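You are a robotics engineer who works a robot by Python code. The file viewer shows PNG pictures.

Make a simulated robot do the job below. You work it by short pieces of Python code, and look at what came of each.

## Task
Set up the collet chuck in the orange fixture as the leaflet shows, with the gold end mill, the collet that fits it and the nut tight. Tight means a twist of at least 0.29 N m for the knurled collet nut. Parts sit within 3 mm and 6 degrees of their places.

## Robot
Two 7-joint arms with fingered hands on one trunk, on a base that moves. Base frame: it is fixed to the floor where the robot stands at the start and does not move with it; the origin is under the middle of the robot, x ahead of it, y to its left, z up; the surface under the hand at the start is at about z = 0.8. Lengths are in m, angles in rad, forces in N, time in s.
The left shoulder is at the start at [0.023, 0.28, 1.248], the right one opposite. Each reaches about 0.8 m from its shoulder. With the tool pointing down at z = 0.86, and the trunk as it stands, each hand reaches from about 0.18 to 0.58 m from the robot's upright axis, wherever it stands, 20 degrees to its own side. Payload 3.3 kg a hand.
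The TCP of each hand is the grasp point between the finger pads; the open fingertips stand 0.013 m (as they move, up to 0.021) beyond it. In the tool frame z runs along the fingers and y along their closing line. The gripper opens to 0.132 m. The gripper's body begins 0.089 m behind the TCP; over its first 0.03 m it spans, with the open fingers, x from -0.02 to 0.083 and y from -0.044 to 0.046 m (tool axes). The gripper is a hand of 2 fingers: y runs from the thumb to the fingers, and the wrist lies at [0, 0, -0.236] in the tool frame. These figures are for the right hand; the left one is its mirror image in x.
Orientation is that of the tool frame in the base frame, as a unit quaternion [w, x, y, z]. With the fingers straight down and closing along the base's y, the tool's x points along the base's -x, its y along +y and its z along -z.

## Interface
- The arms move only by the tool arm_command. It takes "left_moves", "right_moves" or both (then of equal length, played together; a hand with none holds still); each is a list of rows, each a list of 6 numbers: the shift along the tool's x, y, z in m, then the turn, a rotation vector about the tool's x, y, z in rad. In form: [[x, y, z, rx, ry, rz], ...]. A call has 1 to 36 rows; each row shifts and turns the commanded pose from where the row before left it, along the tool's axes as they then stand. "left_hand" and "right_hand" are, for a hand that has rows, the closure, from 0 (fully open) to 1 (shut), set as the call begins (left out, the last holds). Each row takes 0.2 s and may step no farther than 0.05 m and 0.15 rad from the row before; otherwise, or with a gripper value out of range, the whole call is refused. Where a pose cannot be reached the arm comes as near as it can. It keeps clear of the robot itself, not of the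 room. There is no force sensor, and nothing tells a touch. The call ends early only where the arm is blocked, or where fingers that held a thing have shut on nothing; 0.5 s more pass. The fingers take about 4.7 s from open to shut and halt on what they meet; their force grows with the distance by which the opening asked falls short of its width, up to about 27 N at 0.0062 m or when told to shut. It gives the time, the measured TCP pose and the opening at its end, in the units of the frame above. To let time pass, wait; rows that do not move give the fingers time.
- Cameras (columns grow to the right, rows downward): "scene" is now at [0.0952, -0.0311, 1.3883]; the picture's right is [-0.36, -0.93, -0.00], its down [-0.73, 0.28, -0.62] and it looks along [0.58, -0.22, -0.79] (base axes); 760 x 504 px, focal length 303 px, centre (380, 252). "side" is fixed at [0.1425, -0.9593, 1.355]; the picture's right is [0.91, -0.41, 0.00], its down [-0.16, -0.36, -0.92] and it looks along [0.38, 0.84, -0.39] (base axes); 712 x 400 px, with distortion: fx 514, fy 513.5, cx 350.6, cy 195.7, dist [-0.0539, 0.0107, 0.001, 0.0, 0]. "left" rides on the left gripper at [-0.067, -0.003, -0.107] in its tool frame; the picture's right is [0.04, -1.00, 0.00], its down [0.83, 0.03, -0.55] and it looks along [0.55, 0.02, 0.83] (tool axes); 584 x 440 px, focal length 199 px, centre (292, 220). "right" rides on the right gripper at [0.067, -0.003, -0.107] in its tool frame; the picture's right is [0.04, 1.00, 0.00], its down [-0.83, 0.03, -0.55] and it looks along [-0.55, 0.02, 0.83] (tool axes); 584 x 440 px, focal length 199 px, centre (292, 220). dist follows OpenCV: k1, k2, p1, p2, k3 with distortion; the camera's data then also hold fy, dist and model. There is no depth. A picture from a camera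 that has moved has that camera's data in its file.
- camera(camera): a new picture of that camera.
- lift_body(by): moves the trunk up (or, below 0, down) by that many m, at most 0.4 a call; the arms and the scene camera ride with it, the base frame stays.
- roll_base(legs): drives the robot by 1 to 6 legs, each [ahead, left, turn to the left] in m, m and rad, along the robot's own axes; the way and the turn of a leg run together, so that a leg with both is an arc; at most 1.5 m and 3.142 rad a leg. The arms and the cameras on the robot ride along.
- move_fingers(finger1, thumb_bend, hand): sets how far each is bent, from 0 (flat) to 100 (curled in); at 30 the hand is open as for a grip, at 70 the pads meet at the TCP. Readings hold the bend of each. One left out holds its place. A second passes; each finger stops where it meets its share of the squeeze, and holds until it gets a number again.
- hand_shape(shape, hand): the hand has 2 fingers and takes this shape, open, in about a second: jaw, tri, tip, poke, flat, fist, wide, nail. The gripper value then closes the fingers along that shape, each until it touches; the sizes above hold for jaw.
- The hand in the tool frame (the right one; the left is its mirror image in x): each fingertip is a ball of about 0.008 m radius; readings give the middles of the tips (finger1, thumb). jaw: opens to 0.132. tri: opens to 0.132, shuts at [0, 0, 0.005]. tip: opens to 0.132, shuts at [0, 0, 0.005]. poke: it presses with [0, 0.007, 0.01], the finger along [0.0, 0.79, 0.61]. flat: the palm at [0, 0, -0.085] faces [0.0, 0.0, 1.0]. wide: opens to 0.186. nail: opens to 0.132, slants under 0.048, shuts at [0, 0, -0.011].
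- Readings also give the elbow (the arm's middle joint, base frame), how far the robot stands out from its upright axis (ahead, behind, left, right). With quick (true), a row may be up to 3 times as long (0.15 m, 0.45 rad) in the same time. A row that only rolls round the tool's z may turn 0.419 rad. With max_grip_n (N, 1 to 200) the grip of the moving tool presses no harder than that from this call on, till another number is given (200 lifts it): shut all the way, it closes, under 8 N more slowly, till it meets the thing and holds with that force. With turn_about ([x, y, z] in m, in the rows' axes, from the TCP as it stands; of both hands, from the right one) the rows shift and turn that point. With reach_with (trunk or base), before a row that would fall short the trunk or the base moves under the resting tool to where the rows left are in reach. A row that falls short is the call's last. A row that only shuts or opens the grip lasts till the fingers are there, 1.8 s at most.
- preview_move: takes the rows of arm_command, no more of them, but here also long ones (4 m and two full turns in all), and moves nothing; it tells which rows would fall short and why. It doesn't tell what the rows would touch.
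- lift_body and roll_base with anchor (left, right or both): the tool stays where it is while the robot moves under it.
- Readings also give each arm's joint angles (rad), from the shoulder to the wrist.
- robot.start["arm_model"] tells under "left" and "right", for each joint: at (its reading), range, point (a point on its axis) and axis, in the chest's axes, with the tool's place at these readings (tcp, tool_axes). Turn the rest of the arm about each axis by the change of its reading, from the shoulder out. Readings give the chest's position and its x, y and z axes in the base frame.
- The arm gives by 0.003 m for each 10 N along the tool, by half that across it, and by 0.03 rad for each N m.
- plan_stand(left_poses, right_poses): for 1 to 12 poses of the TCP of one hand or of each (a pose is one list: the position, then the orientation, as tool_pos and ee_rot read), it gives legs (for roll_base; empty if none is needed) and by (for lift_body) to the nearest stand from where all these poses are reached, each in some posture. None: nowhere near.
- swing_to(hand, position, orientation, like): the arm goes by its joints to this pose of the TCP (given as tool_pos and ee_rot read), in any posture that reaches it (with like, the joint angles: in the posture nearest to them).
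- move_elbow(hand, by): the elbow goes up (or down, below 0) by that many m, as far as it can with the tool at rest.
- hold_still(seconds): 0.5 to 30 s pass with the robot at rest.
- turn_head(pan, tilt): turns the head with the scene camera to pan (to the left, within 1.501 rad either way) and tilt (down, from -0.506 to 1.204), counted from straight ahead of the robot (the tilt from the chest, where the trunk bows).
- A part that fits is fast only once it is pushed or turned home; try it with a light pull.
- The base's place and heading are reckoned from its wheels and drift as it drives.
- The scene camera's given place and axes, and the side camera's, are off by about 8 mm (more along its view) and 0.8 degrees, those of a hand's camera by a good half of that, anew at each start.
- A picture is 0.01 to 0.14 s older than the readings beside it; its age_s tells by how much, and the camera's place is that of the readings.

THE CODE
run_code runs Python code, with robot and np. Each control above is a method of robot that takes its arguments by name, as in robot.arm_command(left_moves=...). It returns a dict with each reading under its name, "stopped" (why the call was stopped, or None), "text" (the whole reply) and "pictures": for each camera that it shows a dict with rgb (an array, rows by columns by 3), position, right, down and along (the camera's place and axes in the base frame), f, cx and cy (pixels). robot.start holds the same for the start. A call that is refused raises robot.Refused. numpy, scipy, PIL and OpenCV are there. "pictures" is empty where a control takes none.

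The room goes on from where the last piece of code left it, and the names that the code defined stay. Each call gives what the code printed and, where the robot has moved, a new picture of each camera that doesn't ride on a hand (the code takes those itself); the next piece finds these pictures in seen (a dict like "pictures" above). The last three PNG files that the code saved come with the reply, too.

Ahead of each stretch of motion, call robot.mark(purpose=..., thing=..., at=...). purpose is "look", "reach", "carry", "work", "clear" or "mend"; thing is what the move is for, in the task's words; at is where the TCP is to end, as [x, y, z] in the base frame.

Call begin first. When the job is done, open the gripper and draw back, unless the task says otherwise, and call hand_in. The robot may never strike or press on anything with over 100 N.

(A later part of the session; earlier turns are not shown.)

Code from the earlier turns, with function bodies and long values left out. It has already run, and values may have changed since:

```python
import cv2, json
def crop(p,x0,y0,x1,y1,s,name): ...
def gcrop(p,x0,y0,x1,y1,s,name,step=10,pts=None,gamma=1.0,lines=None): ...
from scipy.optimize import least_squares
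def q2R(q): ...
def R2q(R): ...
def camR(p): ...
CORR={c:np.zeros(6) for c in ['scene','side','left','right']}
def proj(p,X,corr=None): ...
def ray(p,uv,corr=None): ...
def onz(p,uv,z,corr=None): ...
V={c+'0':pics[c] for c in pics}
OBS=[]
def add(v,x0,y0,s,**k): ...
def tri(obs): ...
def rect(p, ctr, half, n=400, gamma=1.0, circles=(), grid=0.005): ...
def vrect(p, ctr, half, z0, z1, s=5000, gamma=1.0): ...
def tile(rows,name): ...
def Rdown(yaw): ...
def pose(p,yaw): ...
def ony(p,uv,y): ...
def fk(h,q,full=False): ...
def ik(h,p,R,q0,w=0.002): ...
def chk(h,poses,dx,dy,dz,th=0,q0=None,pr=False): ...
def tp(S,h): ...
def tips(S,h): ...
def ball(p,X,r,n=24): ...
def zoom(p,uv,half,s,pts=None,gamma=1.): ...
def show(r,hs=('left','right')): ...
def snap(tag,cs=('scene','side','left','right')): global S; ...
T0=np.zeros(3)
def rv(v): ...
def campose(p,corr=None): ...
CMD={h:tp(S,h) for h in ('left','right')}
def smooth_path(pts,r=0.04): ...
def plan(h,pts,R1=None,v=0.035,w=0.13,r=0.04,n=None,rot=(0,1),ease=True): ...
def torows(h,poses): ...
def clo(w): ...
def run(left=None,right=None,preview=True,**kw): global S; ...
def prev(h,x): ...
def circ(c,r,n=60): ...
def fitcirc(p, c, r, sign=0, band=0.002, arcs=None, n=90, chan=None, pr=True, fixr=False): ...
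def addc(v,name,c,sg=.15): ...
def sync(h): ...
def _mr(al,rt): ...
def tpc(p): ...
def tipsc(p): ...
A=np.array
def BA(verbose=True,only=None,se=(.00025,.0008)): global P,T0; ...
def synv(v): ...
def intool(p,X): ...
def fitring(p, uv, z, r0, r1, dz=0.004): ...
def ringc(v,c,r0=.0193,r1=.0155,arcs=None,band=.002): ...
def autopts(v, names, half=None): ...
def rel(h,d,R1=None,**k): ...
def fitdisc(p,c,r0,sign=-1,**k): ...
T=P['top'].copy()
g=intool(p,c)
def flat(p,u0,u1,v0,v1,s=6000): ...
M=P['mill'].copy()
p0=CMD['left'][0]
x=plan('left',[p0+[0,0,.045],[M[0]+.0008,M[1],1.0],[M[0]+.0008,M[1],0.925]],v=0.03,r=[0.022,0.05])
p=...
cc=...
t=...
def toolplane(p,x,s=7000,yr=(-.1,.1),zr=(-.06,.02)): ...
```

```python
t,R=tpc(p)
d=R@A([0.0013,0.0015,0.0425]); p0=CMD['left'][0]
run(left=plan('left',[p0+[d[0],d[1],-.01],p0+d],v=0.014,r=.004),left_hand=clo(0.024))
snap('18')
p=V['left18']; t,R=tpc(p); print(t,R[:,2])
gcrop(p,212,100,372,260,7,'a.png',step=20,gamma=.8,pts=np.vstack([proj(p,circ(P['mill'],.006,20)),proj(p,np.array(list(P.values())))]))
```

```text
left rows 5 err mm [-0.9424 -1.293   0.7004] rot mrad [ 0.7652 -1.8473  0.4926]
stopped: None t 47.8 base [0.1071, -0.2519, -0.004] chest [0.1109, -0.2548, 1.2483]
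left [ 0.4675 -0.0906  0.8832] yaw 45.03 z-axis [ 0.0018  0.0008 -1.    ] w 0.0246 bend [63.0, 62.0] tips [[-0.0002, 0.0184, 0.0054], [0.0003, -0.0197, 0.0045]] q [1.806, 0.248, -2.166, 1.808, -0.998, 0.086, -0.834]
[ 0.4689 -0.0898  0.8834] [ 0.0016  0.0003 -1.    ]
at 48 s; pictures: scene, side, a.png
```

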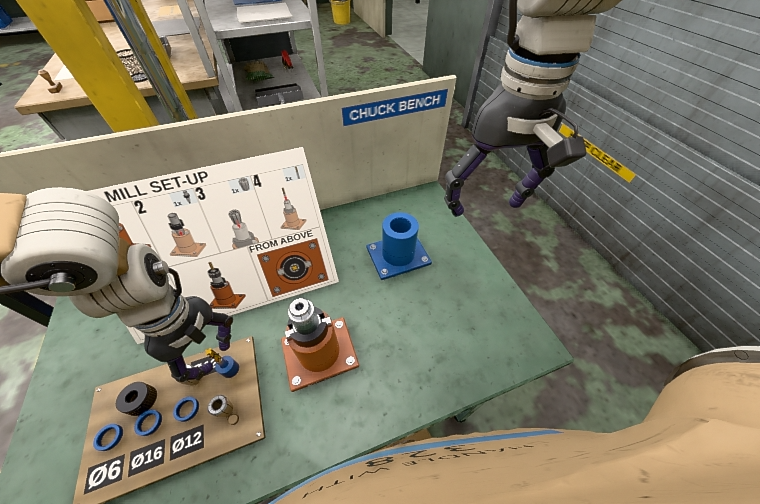

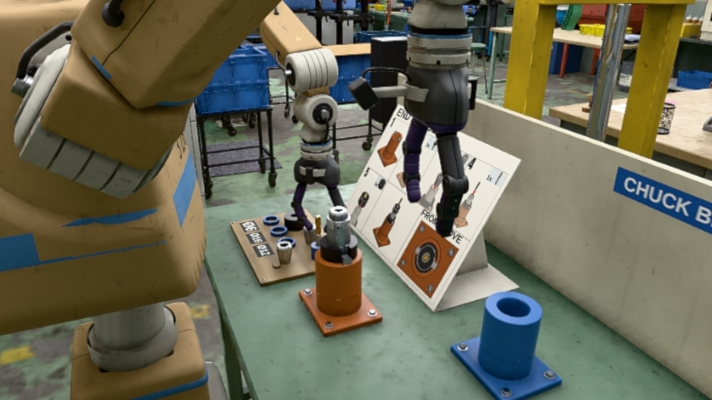

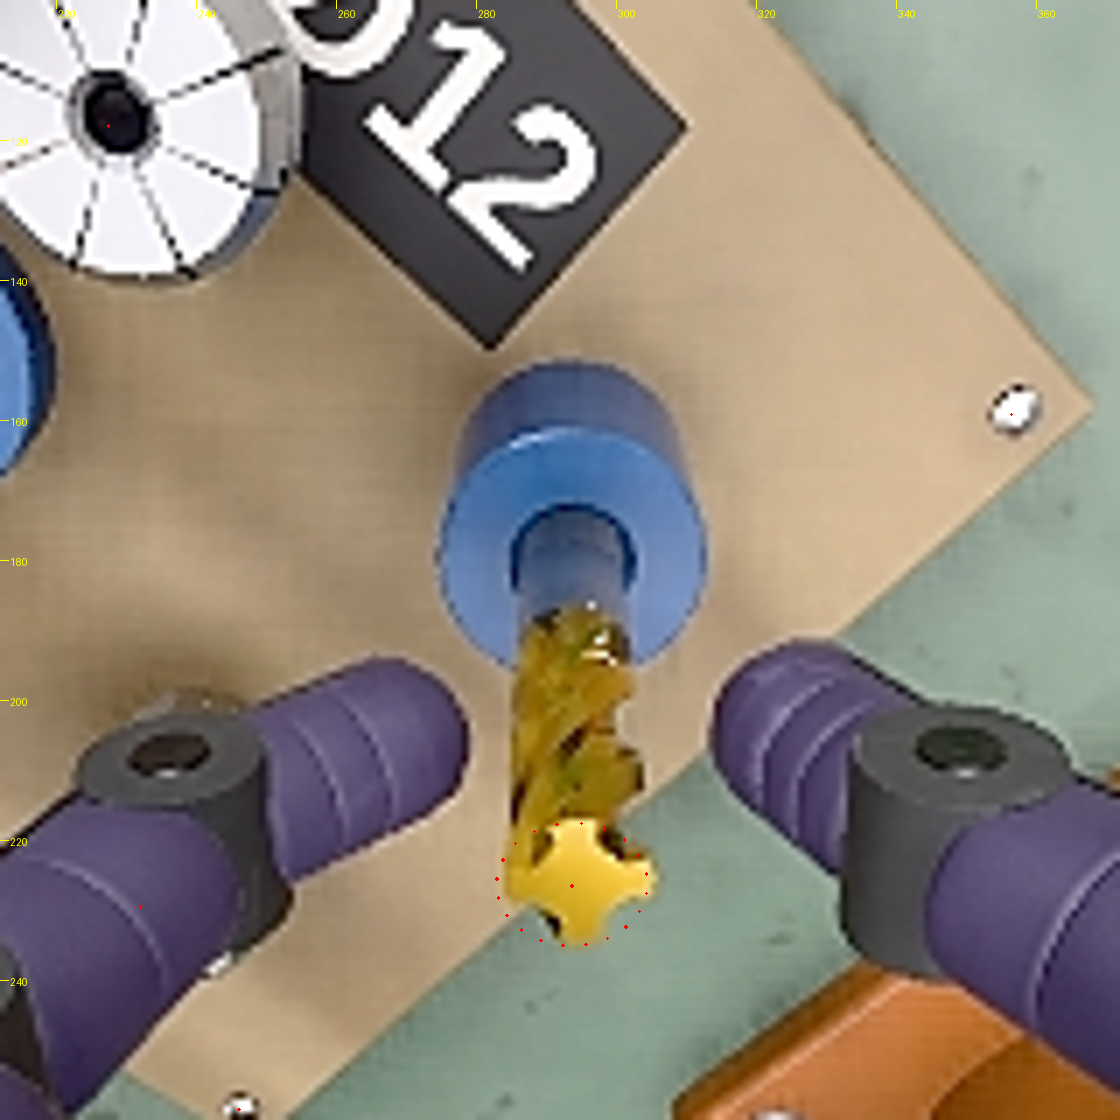

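```python
def pnp(p,obs,se=(.0015,.0012)):
    se=np.array([se[0]]*3+[se[1]]*3)
    def res(e): return np.concatenate([(proj(p,X,(CORR[p['cam']],T0,e))-uv)/sg for X,uv,sg in obs]+[e/se])
    s=least_squares(res,np.zeros(6),x_scale=1e-3); p['e']=s.x; print('pnp e',s.x*1e3,'res',s.fun[:-6].round(1)); return s.x
cc,r=fitcirc(p,P['c6'],.0135,-1,band=.0015); addc('left18','c6',cc,.2)
add('left18',212,100,7,sFR=(1014,409),sNR=(240,1109),mill=(580,882))
pnp(p,[(P[n],uv,.25) for v,n,uv in OBS if v=='left18'])
m=intool(p,P['mill']-[0,0,.025]); print(m,intool(p,P['mill']))
d=A([m[0]+.0005,m[1]+.0015,0]); print(d)
if np.linalg.norm(d)<.0025:
    x=rel('left',R@d,n=1)
    run(left=x+x*6,left_hand=1.0,max_grip_n=12)
    snap('19')
    p=V['left19']; t,R=tpc(p); print(t,R[:,2])
    gcrop(p,212,100,372,260,7,'a.png',step=20,gamma=.8,pts=np.vstack([proj(p,circ(P['mill'],.006,20)),proj(p,np.array(list(P.values())))]))
```

```text
circle [ 0.4763 -0.0251  0.8489] r 0.01350 mad mm 0.068
pnp e [-0.6507  0.1145  0.0626 -0.8212 -0.6784 -0.1911] res [-0.2 -0.4  0.8  1.3  0.8 -0.5 -0.7 -0.2]
[-0.0013 -0.0007  0.005 ] [-0.0013 -0.0007 -0.02  ]
[-0.0008  0.0008  0.    ]
left rows 7 err mm [ 0.3731 -0.4204  1.1001] rot mrad [ 0.7652 -1.8473  0.4926]
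stopped: None t 49.4 base [0.1071, -0.2519, -0.004] chest [0.1108, -0.2548, 1.2483]
left [ 0.4688 -0.0886  0.8836] yaw 45.03 z-axis [ 0.0018  0.0008 -1.    ] w 0.0095 bend [69.0, 67.0] tips [[0.0006, 0.0111, 0.0048], [-0.0006, -0.0119, 0.0042]] q [1.806, 0.251, -2.168, 1.812, -0.998, 0.082, -0.834]
[ 0.4688 -0.088   0.8833] [ 0.0024  0.     -1.    ]
at 49 s; pictures: scene, side, a.png
```

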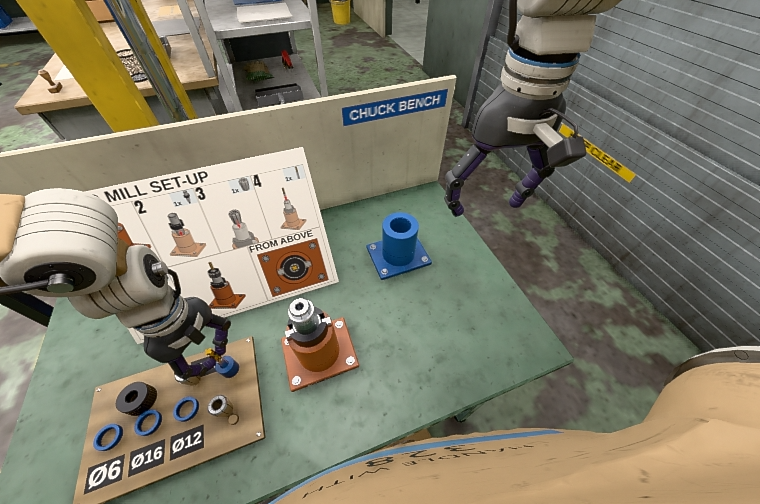

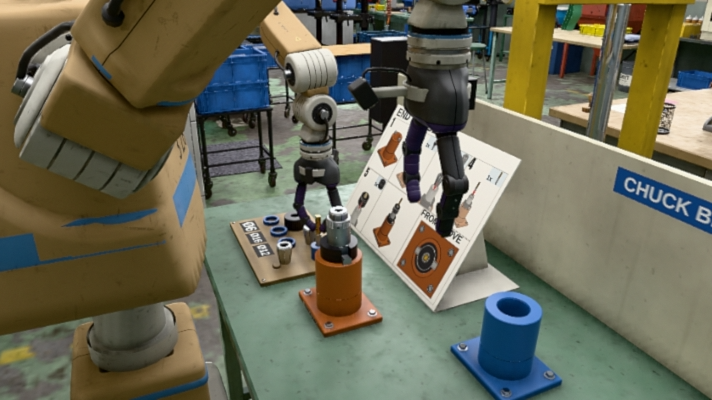

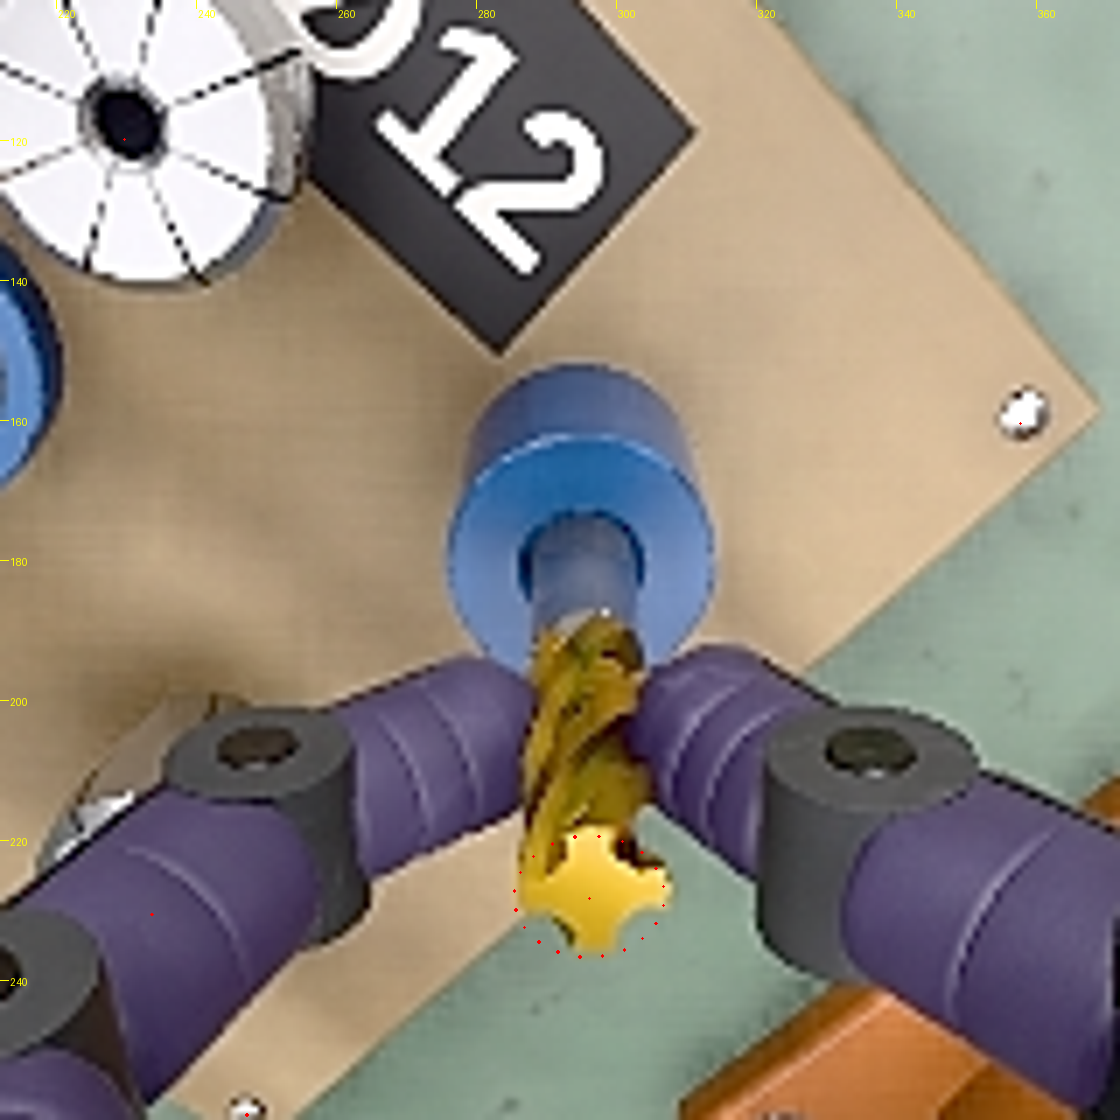

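```python
T=P['top'].copy(); CT=A([T[0],T[1],.9924])
robot.mark(purpose='carry',thing='gold end mill into the collet',at=[float(T[0]),float(T[1]),1.027])
run(left=rel('left',[0,0,0.045],v=0.012))
snap('20')
p=V['left20']; t,R=tpc(p); print(t,R[:,2])
gcrop(p,212,100,372,260,7,'a.png',step=20,gamma=.8)
tile([[vrect(V[v],P['mill'],.02,.82,.97,5000,.7) for v in ['side20','scene20','left20','right20']]],'b.png')
```

```text
left rows 6 err mm [-0.3269  0.2796  1.4001] rot mrad [ 0.7652 -1.8473  0.4926]
stopped: None t 51.1 base [0.1071, -0.2519, -0.004] chest [0.1108, -0.2547, 1.2483]
left [ 0.4681 -0.0879  0.9289] yaw 45.03 z-axis [ 0.0018  0.0008 -1.    ] w 0.0088 bend [68.0, 67.0] tips [[0.0006, 0.0111, 0.0048], [-0.0006, -0.0119, 0.0042]] q [1.911, 0.279, -2.107, 1.873, -1.059, 0.169, -0.801]
[ 0.469  -0.0897  0.9282] [ 0.0007 -0.0003 -1.    ]
at 51 s; pictures: scene, side, a.png, b.png
```

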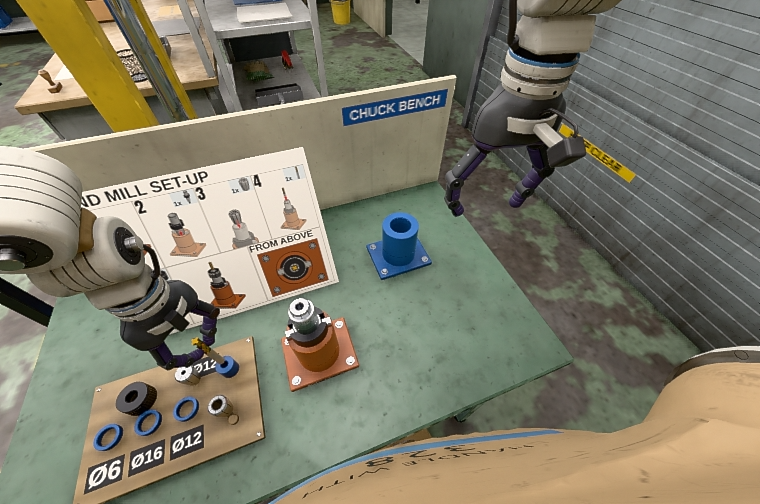

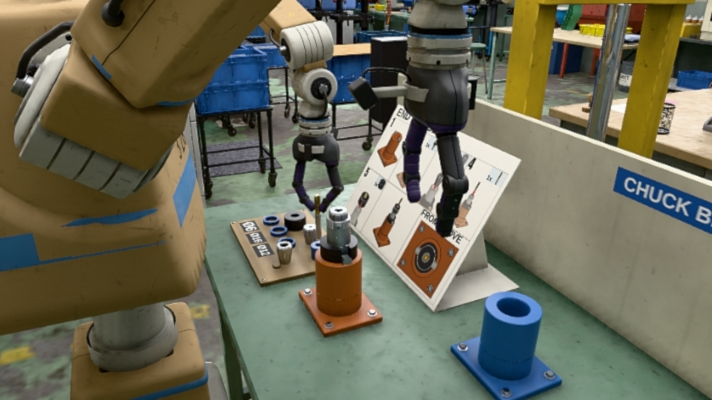

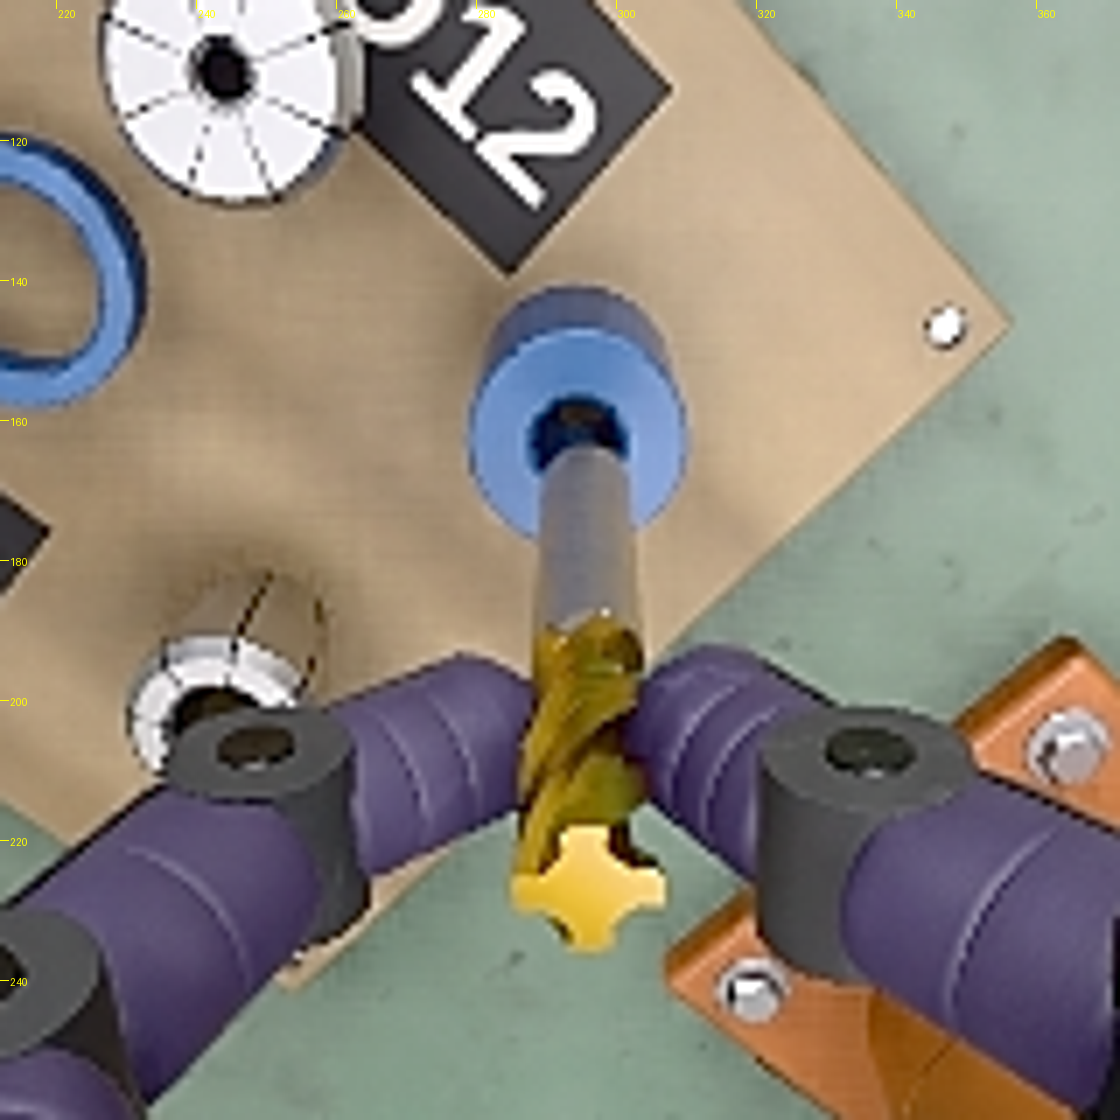

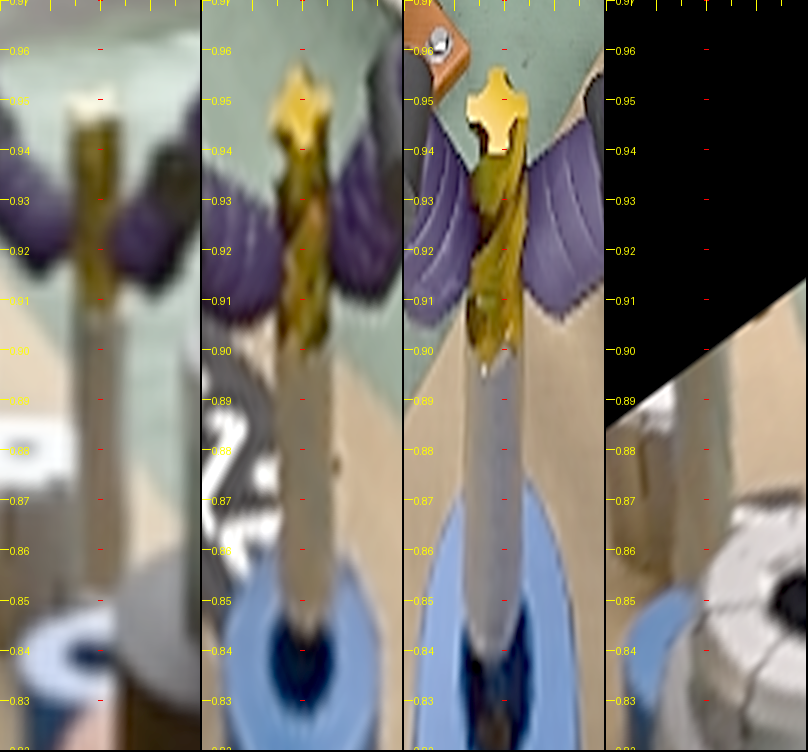

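```python
p0=CMD['left'][0]; G=A([0.4433,-0.2527])
x=plan('left',[[p0[0]-.003,p0[1]-.02,1.08],[G[0],G[1],1.098],[G[0],G[1],1.072]],v=0.026,r=[0.09,0.022])
t=prev('left',x)
if t.startswith('every row'):
    run(left=x)
    snap('21')
    p=V['left21']; t,R=tpc(p); print(t,R[:,2])
    gcrop(p,212,70,372,250,7,'a.png',step=20,gamma=.8,pts=np.vstack([proj(p,circ(CT,.0135,40)),proj(p,np.array(list(P.values())))]))
    tile([[vrect(V[v],CT,.022,.97,1.105,7000,.7) for v in ['side21','scene21','left21','right21']]],'b.png')
```

```text
every row is in reach
left fingertips at the last pose, as now bent (base frame): [[0.435, -0.246, 1.068], [0.451, -0.262, 1.069]]
left rows 14 err mm [ 0.1 -1.   0.8] rot mrad [ 0.7652 -1.8473  0.4926]
stopped: None t 54.7 base [0.1071, -0.2519, -0.004] chest [0.1116, -0.2553, 1.2473]
left [ 0.4434 -0.2537  1.0728] yaw 45.03 z-axis [ 0.0018  0.0008 -1.    ] w 0.0088 bend [68.0, 67.0] tips [[0.0006, 0.0111, 0.0048], [-0.0006, -0.0119, 0.0042]] q [2.21, -0.183, -1.843, 1.501, -1.215, 0.634, -0.642]
[ 0.4423 -0.2539  1.0723] [ 0.002   0.0014 -1.    ]
at 55 s; pictures: scene, side, a.png, b.png
```

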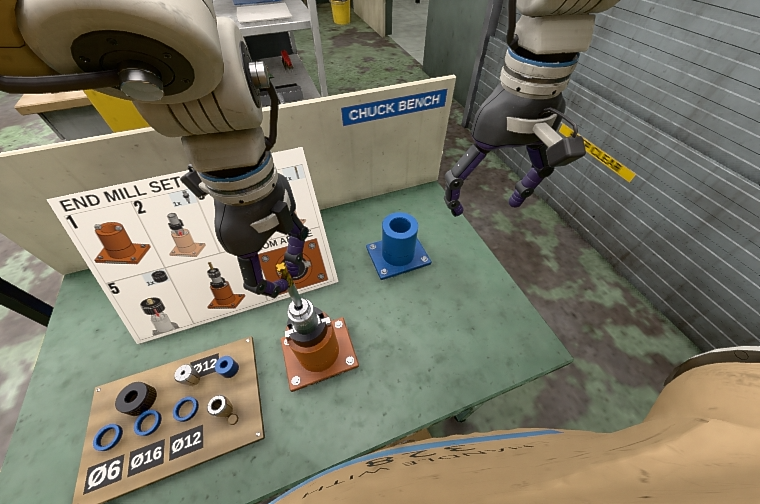

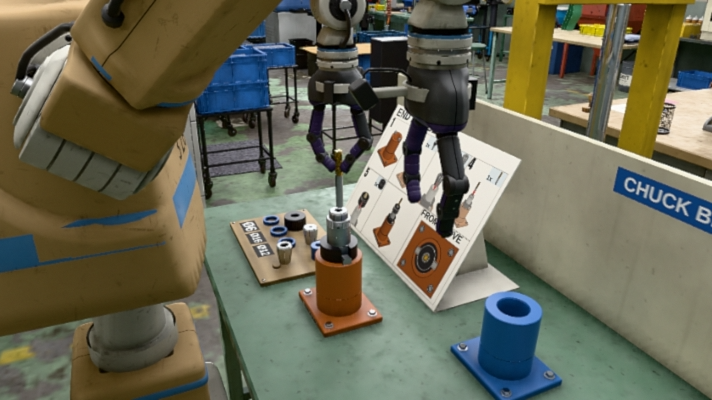

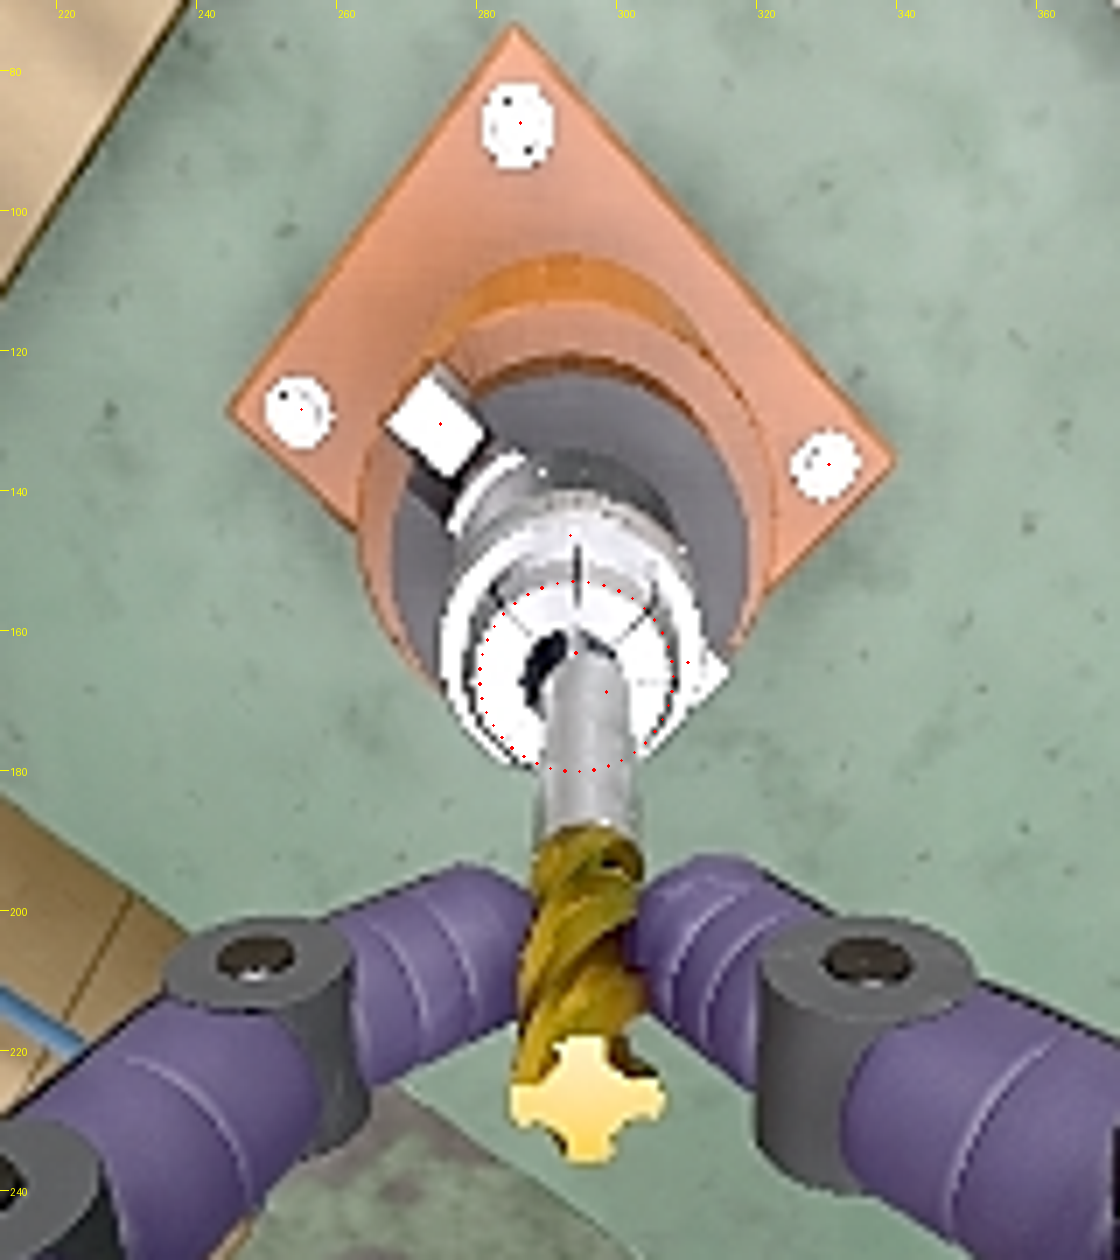

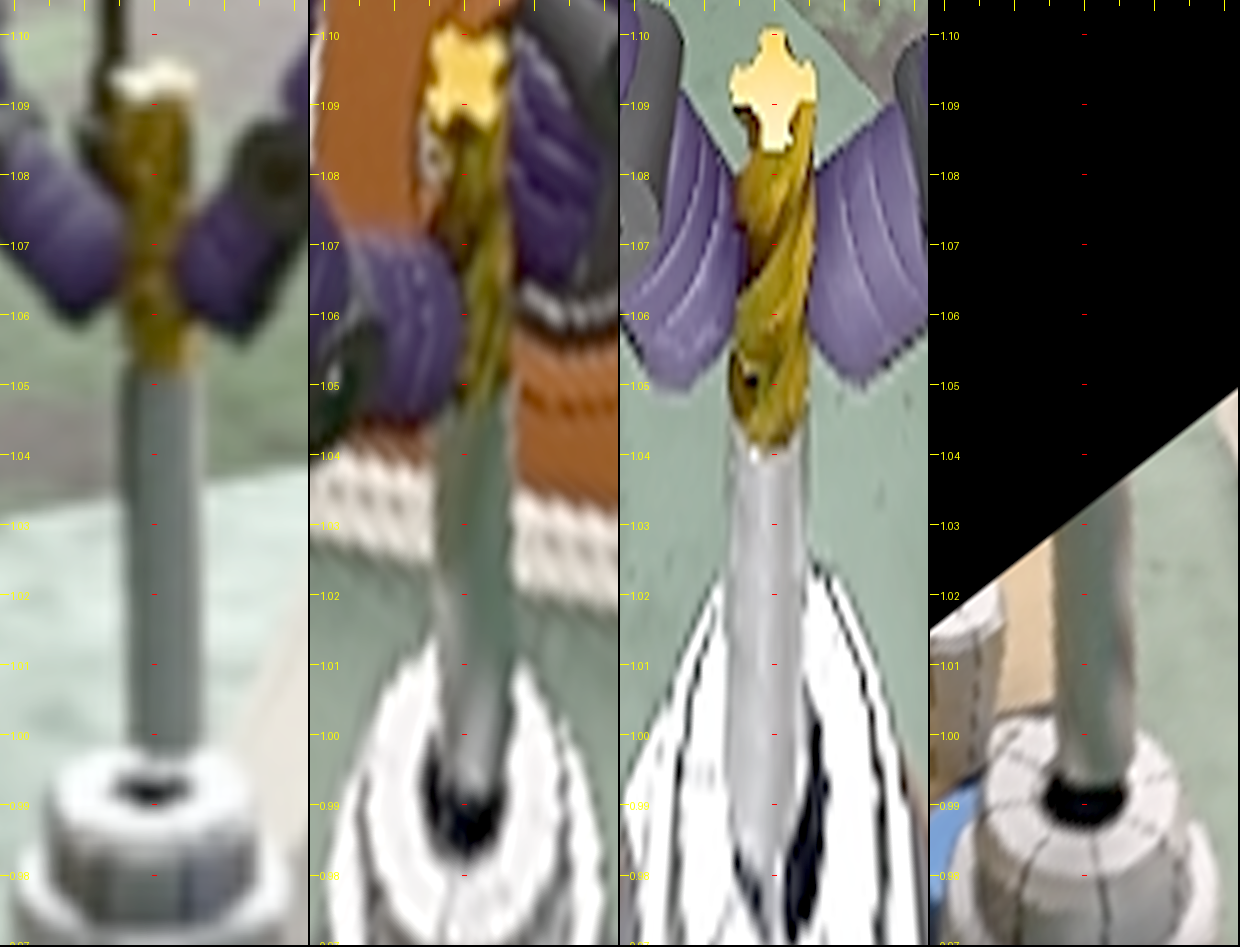

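```python
def lat(tag,ctr,vals):
    Aa=[];b=[]
    for c,x in vals.items():
        C,_=campose(V[c+tag]); d=(ctr-C)[:2]; d/=np.linalg.norm(d); Aa.append([d[1],-d[0]]); b.append(x)
    s=np.linalg.lstsq(np.array(Aa),np.array(b),rcond=None)[0]; print(s,np.array(Aa)@s-b); return s/1e3
db=lat('21',CT,dict(side=1.6,scene=1.9,left=-1.9,right=1.6)); dt=lat('21',CT,dict(side=-.1,scene=.7,left=-.75))
ax=np.r_[dt-db,.095]; ax/=np.linalg.norm(ax); w=np.cross(ax,[0,0,1.]); print(w)
p0,R0=CMD['left']; Q=rv(w)
b_rel=A([0,0,-.075])
p1=p0+b_rel-Q@b_rel+[-db[0],-db[1],-.003]; print(p1-p0)
run(left=plan('left',[p1],Q@R0,n=3))
snap('22')
tile([[vrect(V[v],CT,.022,.97,1.105,7000,.7) for v in ['side22','scene22','left22','right22']]],'b.png')
```

```text
[ 1.0615 -1.7152] [ 0.0484 -0.0429 -0.0689 -0.0899]
[-0.2632 -0.8863] [0.2049 0.1357 0.2995]
[ 0.0087  0.0139 -0.    ]
[-0.      0.0011 -0.003 ]
left rows 3 err mm [0.1159 1.0391 0.8101] rot mrad [-1.4734 -0.1035 -1.3454]
stopped: None t 55.4 base [0.1071, -0.2519, -0.004] chest [0.1117, -0.2553, 1.2473]
left [ 0.4434 -0.2506  1.0698] yaw 44.92 z-axis [-0.0138  0.0073 -0.9999] w 0.0088 bend [68.0, 67.0] tips [[0.0006, 0.0111, 0.0048], [-0.0006, -0.0119, 0.0042]] q [2.201, -0.185, -1.854, 1.489, -1.216, 0.646, -0.654]
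at 55 s; pictures: scene, side, b.png
```

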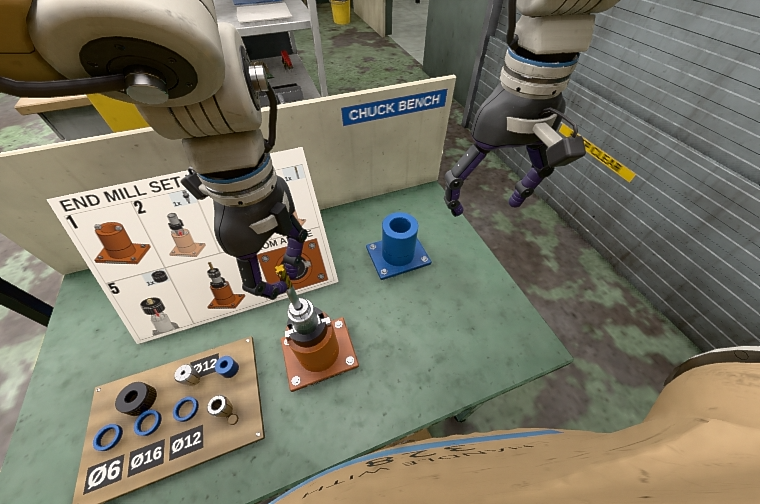

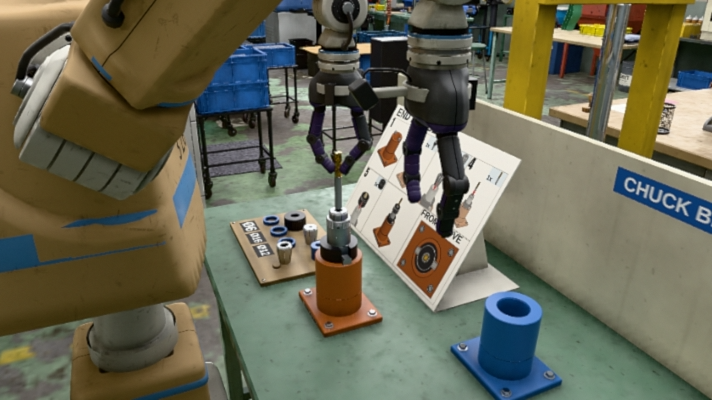

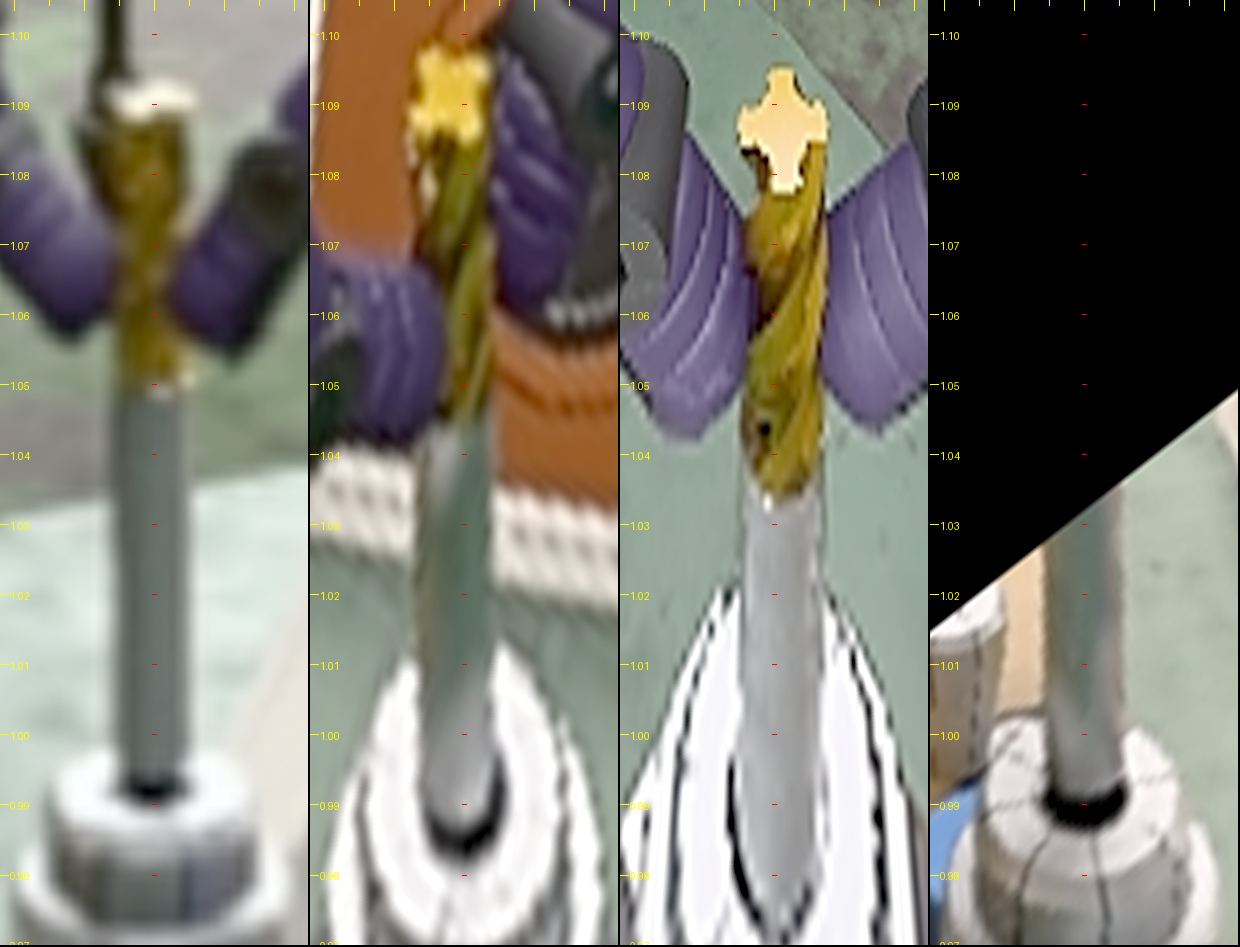

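```python
db=lat('22',CT,dict(side=-.4,scene=-.8,left=.5,right=.1))
p0,R0=CMD['left']; p1=p0+[-db[0],-db[1],0]
run(left=[(p1+[0,0,-z],R0) for z in (.001,.003,.005,.008,.011,.014)])
snap('23')
tile([[vrect(V[v],CT,.022,.97,1.105,7000,.7) for v in ['side23','scene23','left23','right23']]],'b.png')
tile([[zoom(V[v],(296,200),45,7) for v in ['left22','left23']]],'a.png')
```

```text
[0.1581 0.8581] [ 0.2095 -0.024   0.0031 -0.1952]
left rows 6 err mm [-0.826  -1.1028  1.4101] rot mrad [ 1.1399 -1.186  -1.3683]
stopped: None t 57.1 base [0.1071, -0.2519, -0.004] chest [0.1117, -0.2553, 1.2473]
left [ 0.4423 -0.2536  1.0564] yaw 44.92 z-axis [-0.0127  0.0099 -0.9999] w 0.0088 bend [68.0, 67.0] tips [[0.0006, 0.0111, 0.0048], [-0.0006, -0.0119, 0.0042]] q [2.169, -0.19, -1.861, 1.501, -1.203, 0.611, -0.637]
at 57 s; pictures: scene, side, b.png, a.png
```

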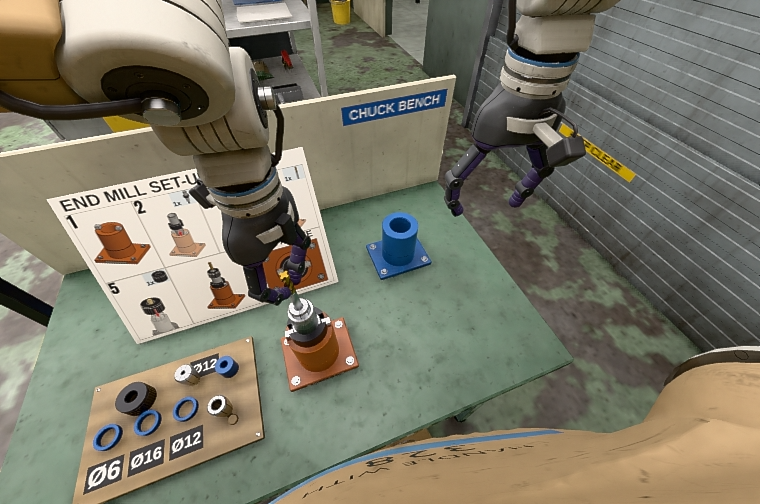

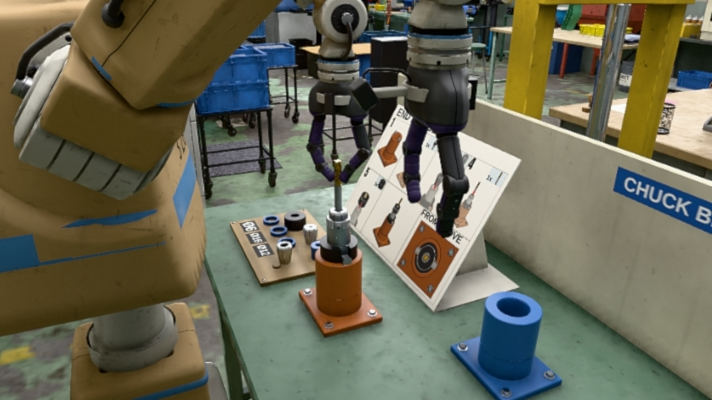

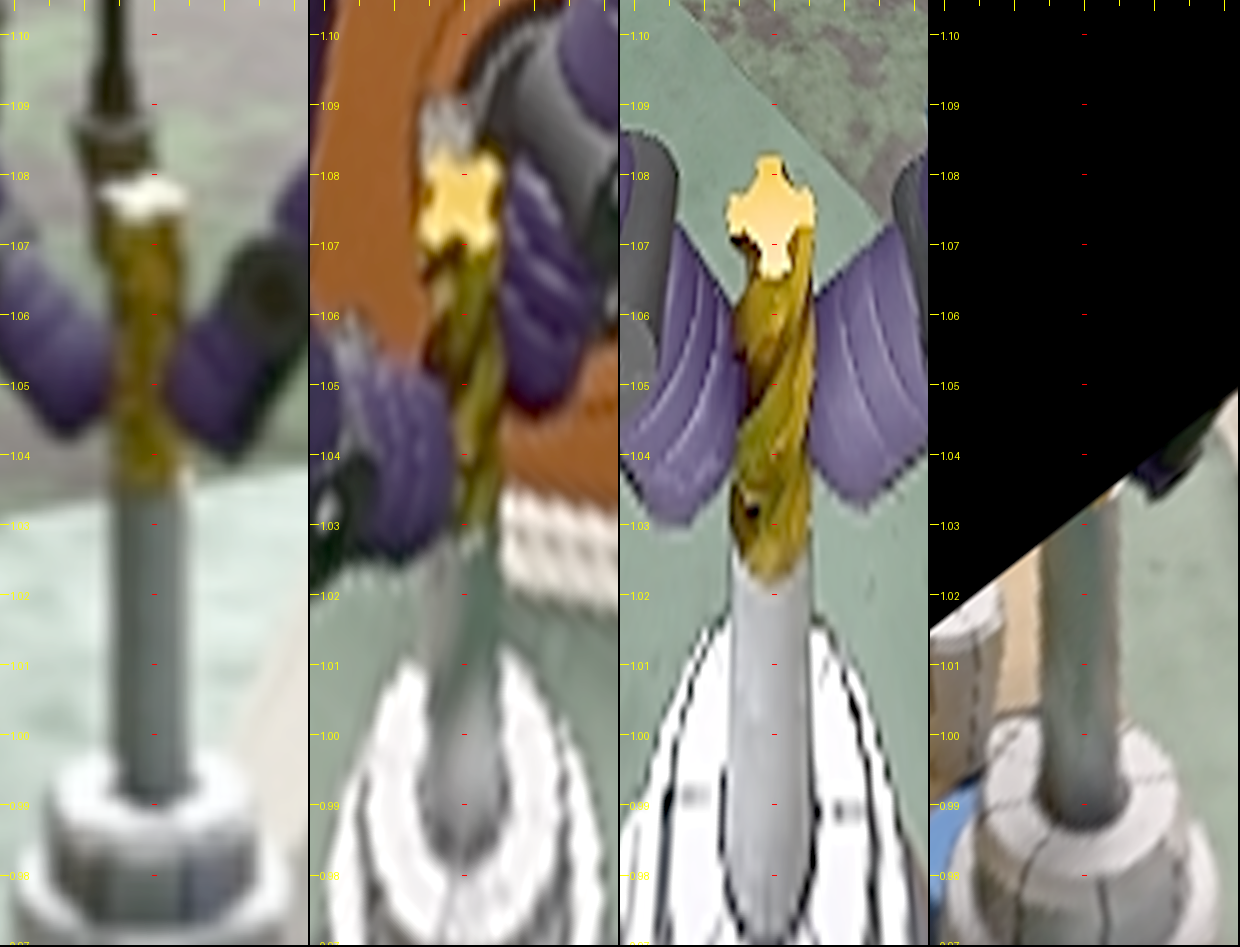

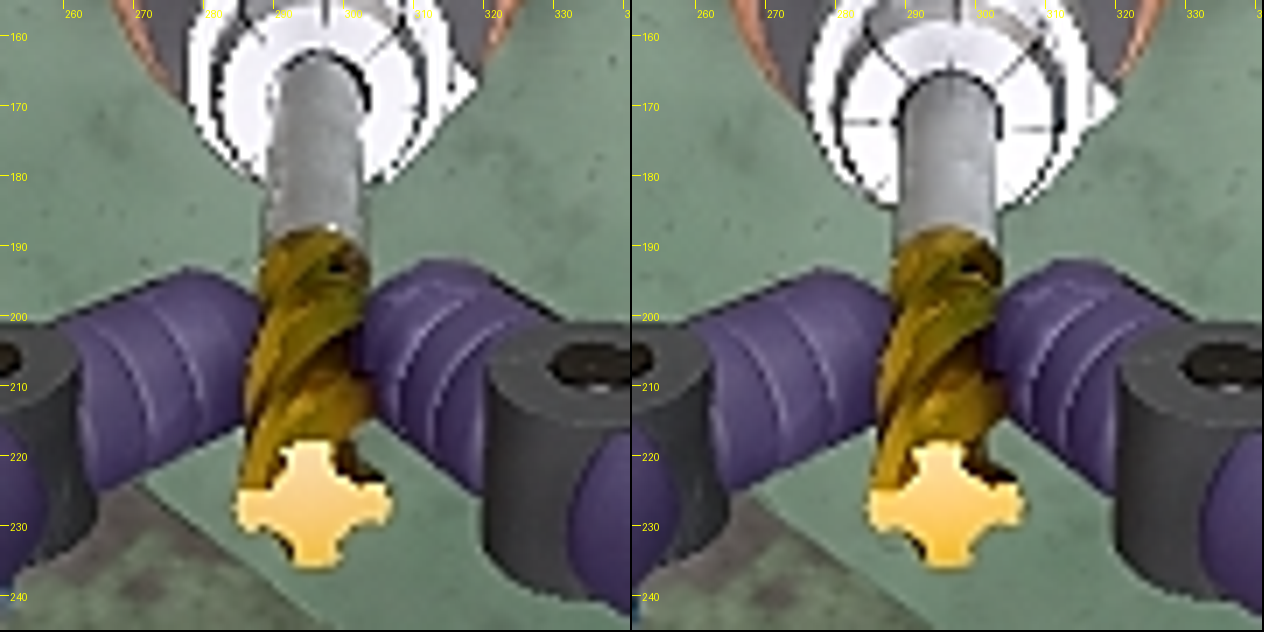

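```python
p0,R0=CMD['left']; p1=p0+[.0007,0,0]
run(left=[(p1+[0,0,-z],R0) for z in (.003,.008,.013,.018,.023,.026,.028,.030,.031)])
snap('24')
tile([[vrect(V[v],CT,.022,.96,1.07,7000,.7) for v in ['side24','scene24','left24','right24']]],'b.png')
tile([[zoom(V[v],(296,200),45,7) for v in ['left23','left24']]],'a.png')
```

```text
left rows 9 err mm [-0.026  -0.1028  2.5101] rot mrad [-2.5454 -2.7293  0.4985]
stopped: None t 59.3 base [0.1071, -0.2519, -0.004] chest [0.1113, -0.2554, 1.2474]
left [ 0.4438 -0.2526  1.0265] yaw 45.03 z-axis [-0.0112  0.0062 -0.9999] w 0.0089 bend [68.0, 67.0] tips [[0.0006, 0.0111, 0.0048], [-0.0006, -0.0119, 0.0042]] q [2.1, -0.194, -1.89, 1.52, -1.173, 0.534, -0.618]
at 59 s; pictures: scene, side, b.png, a.png
```

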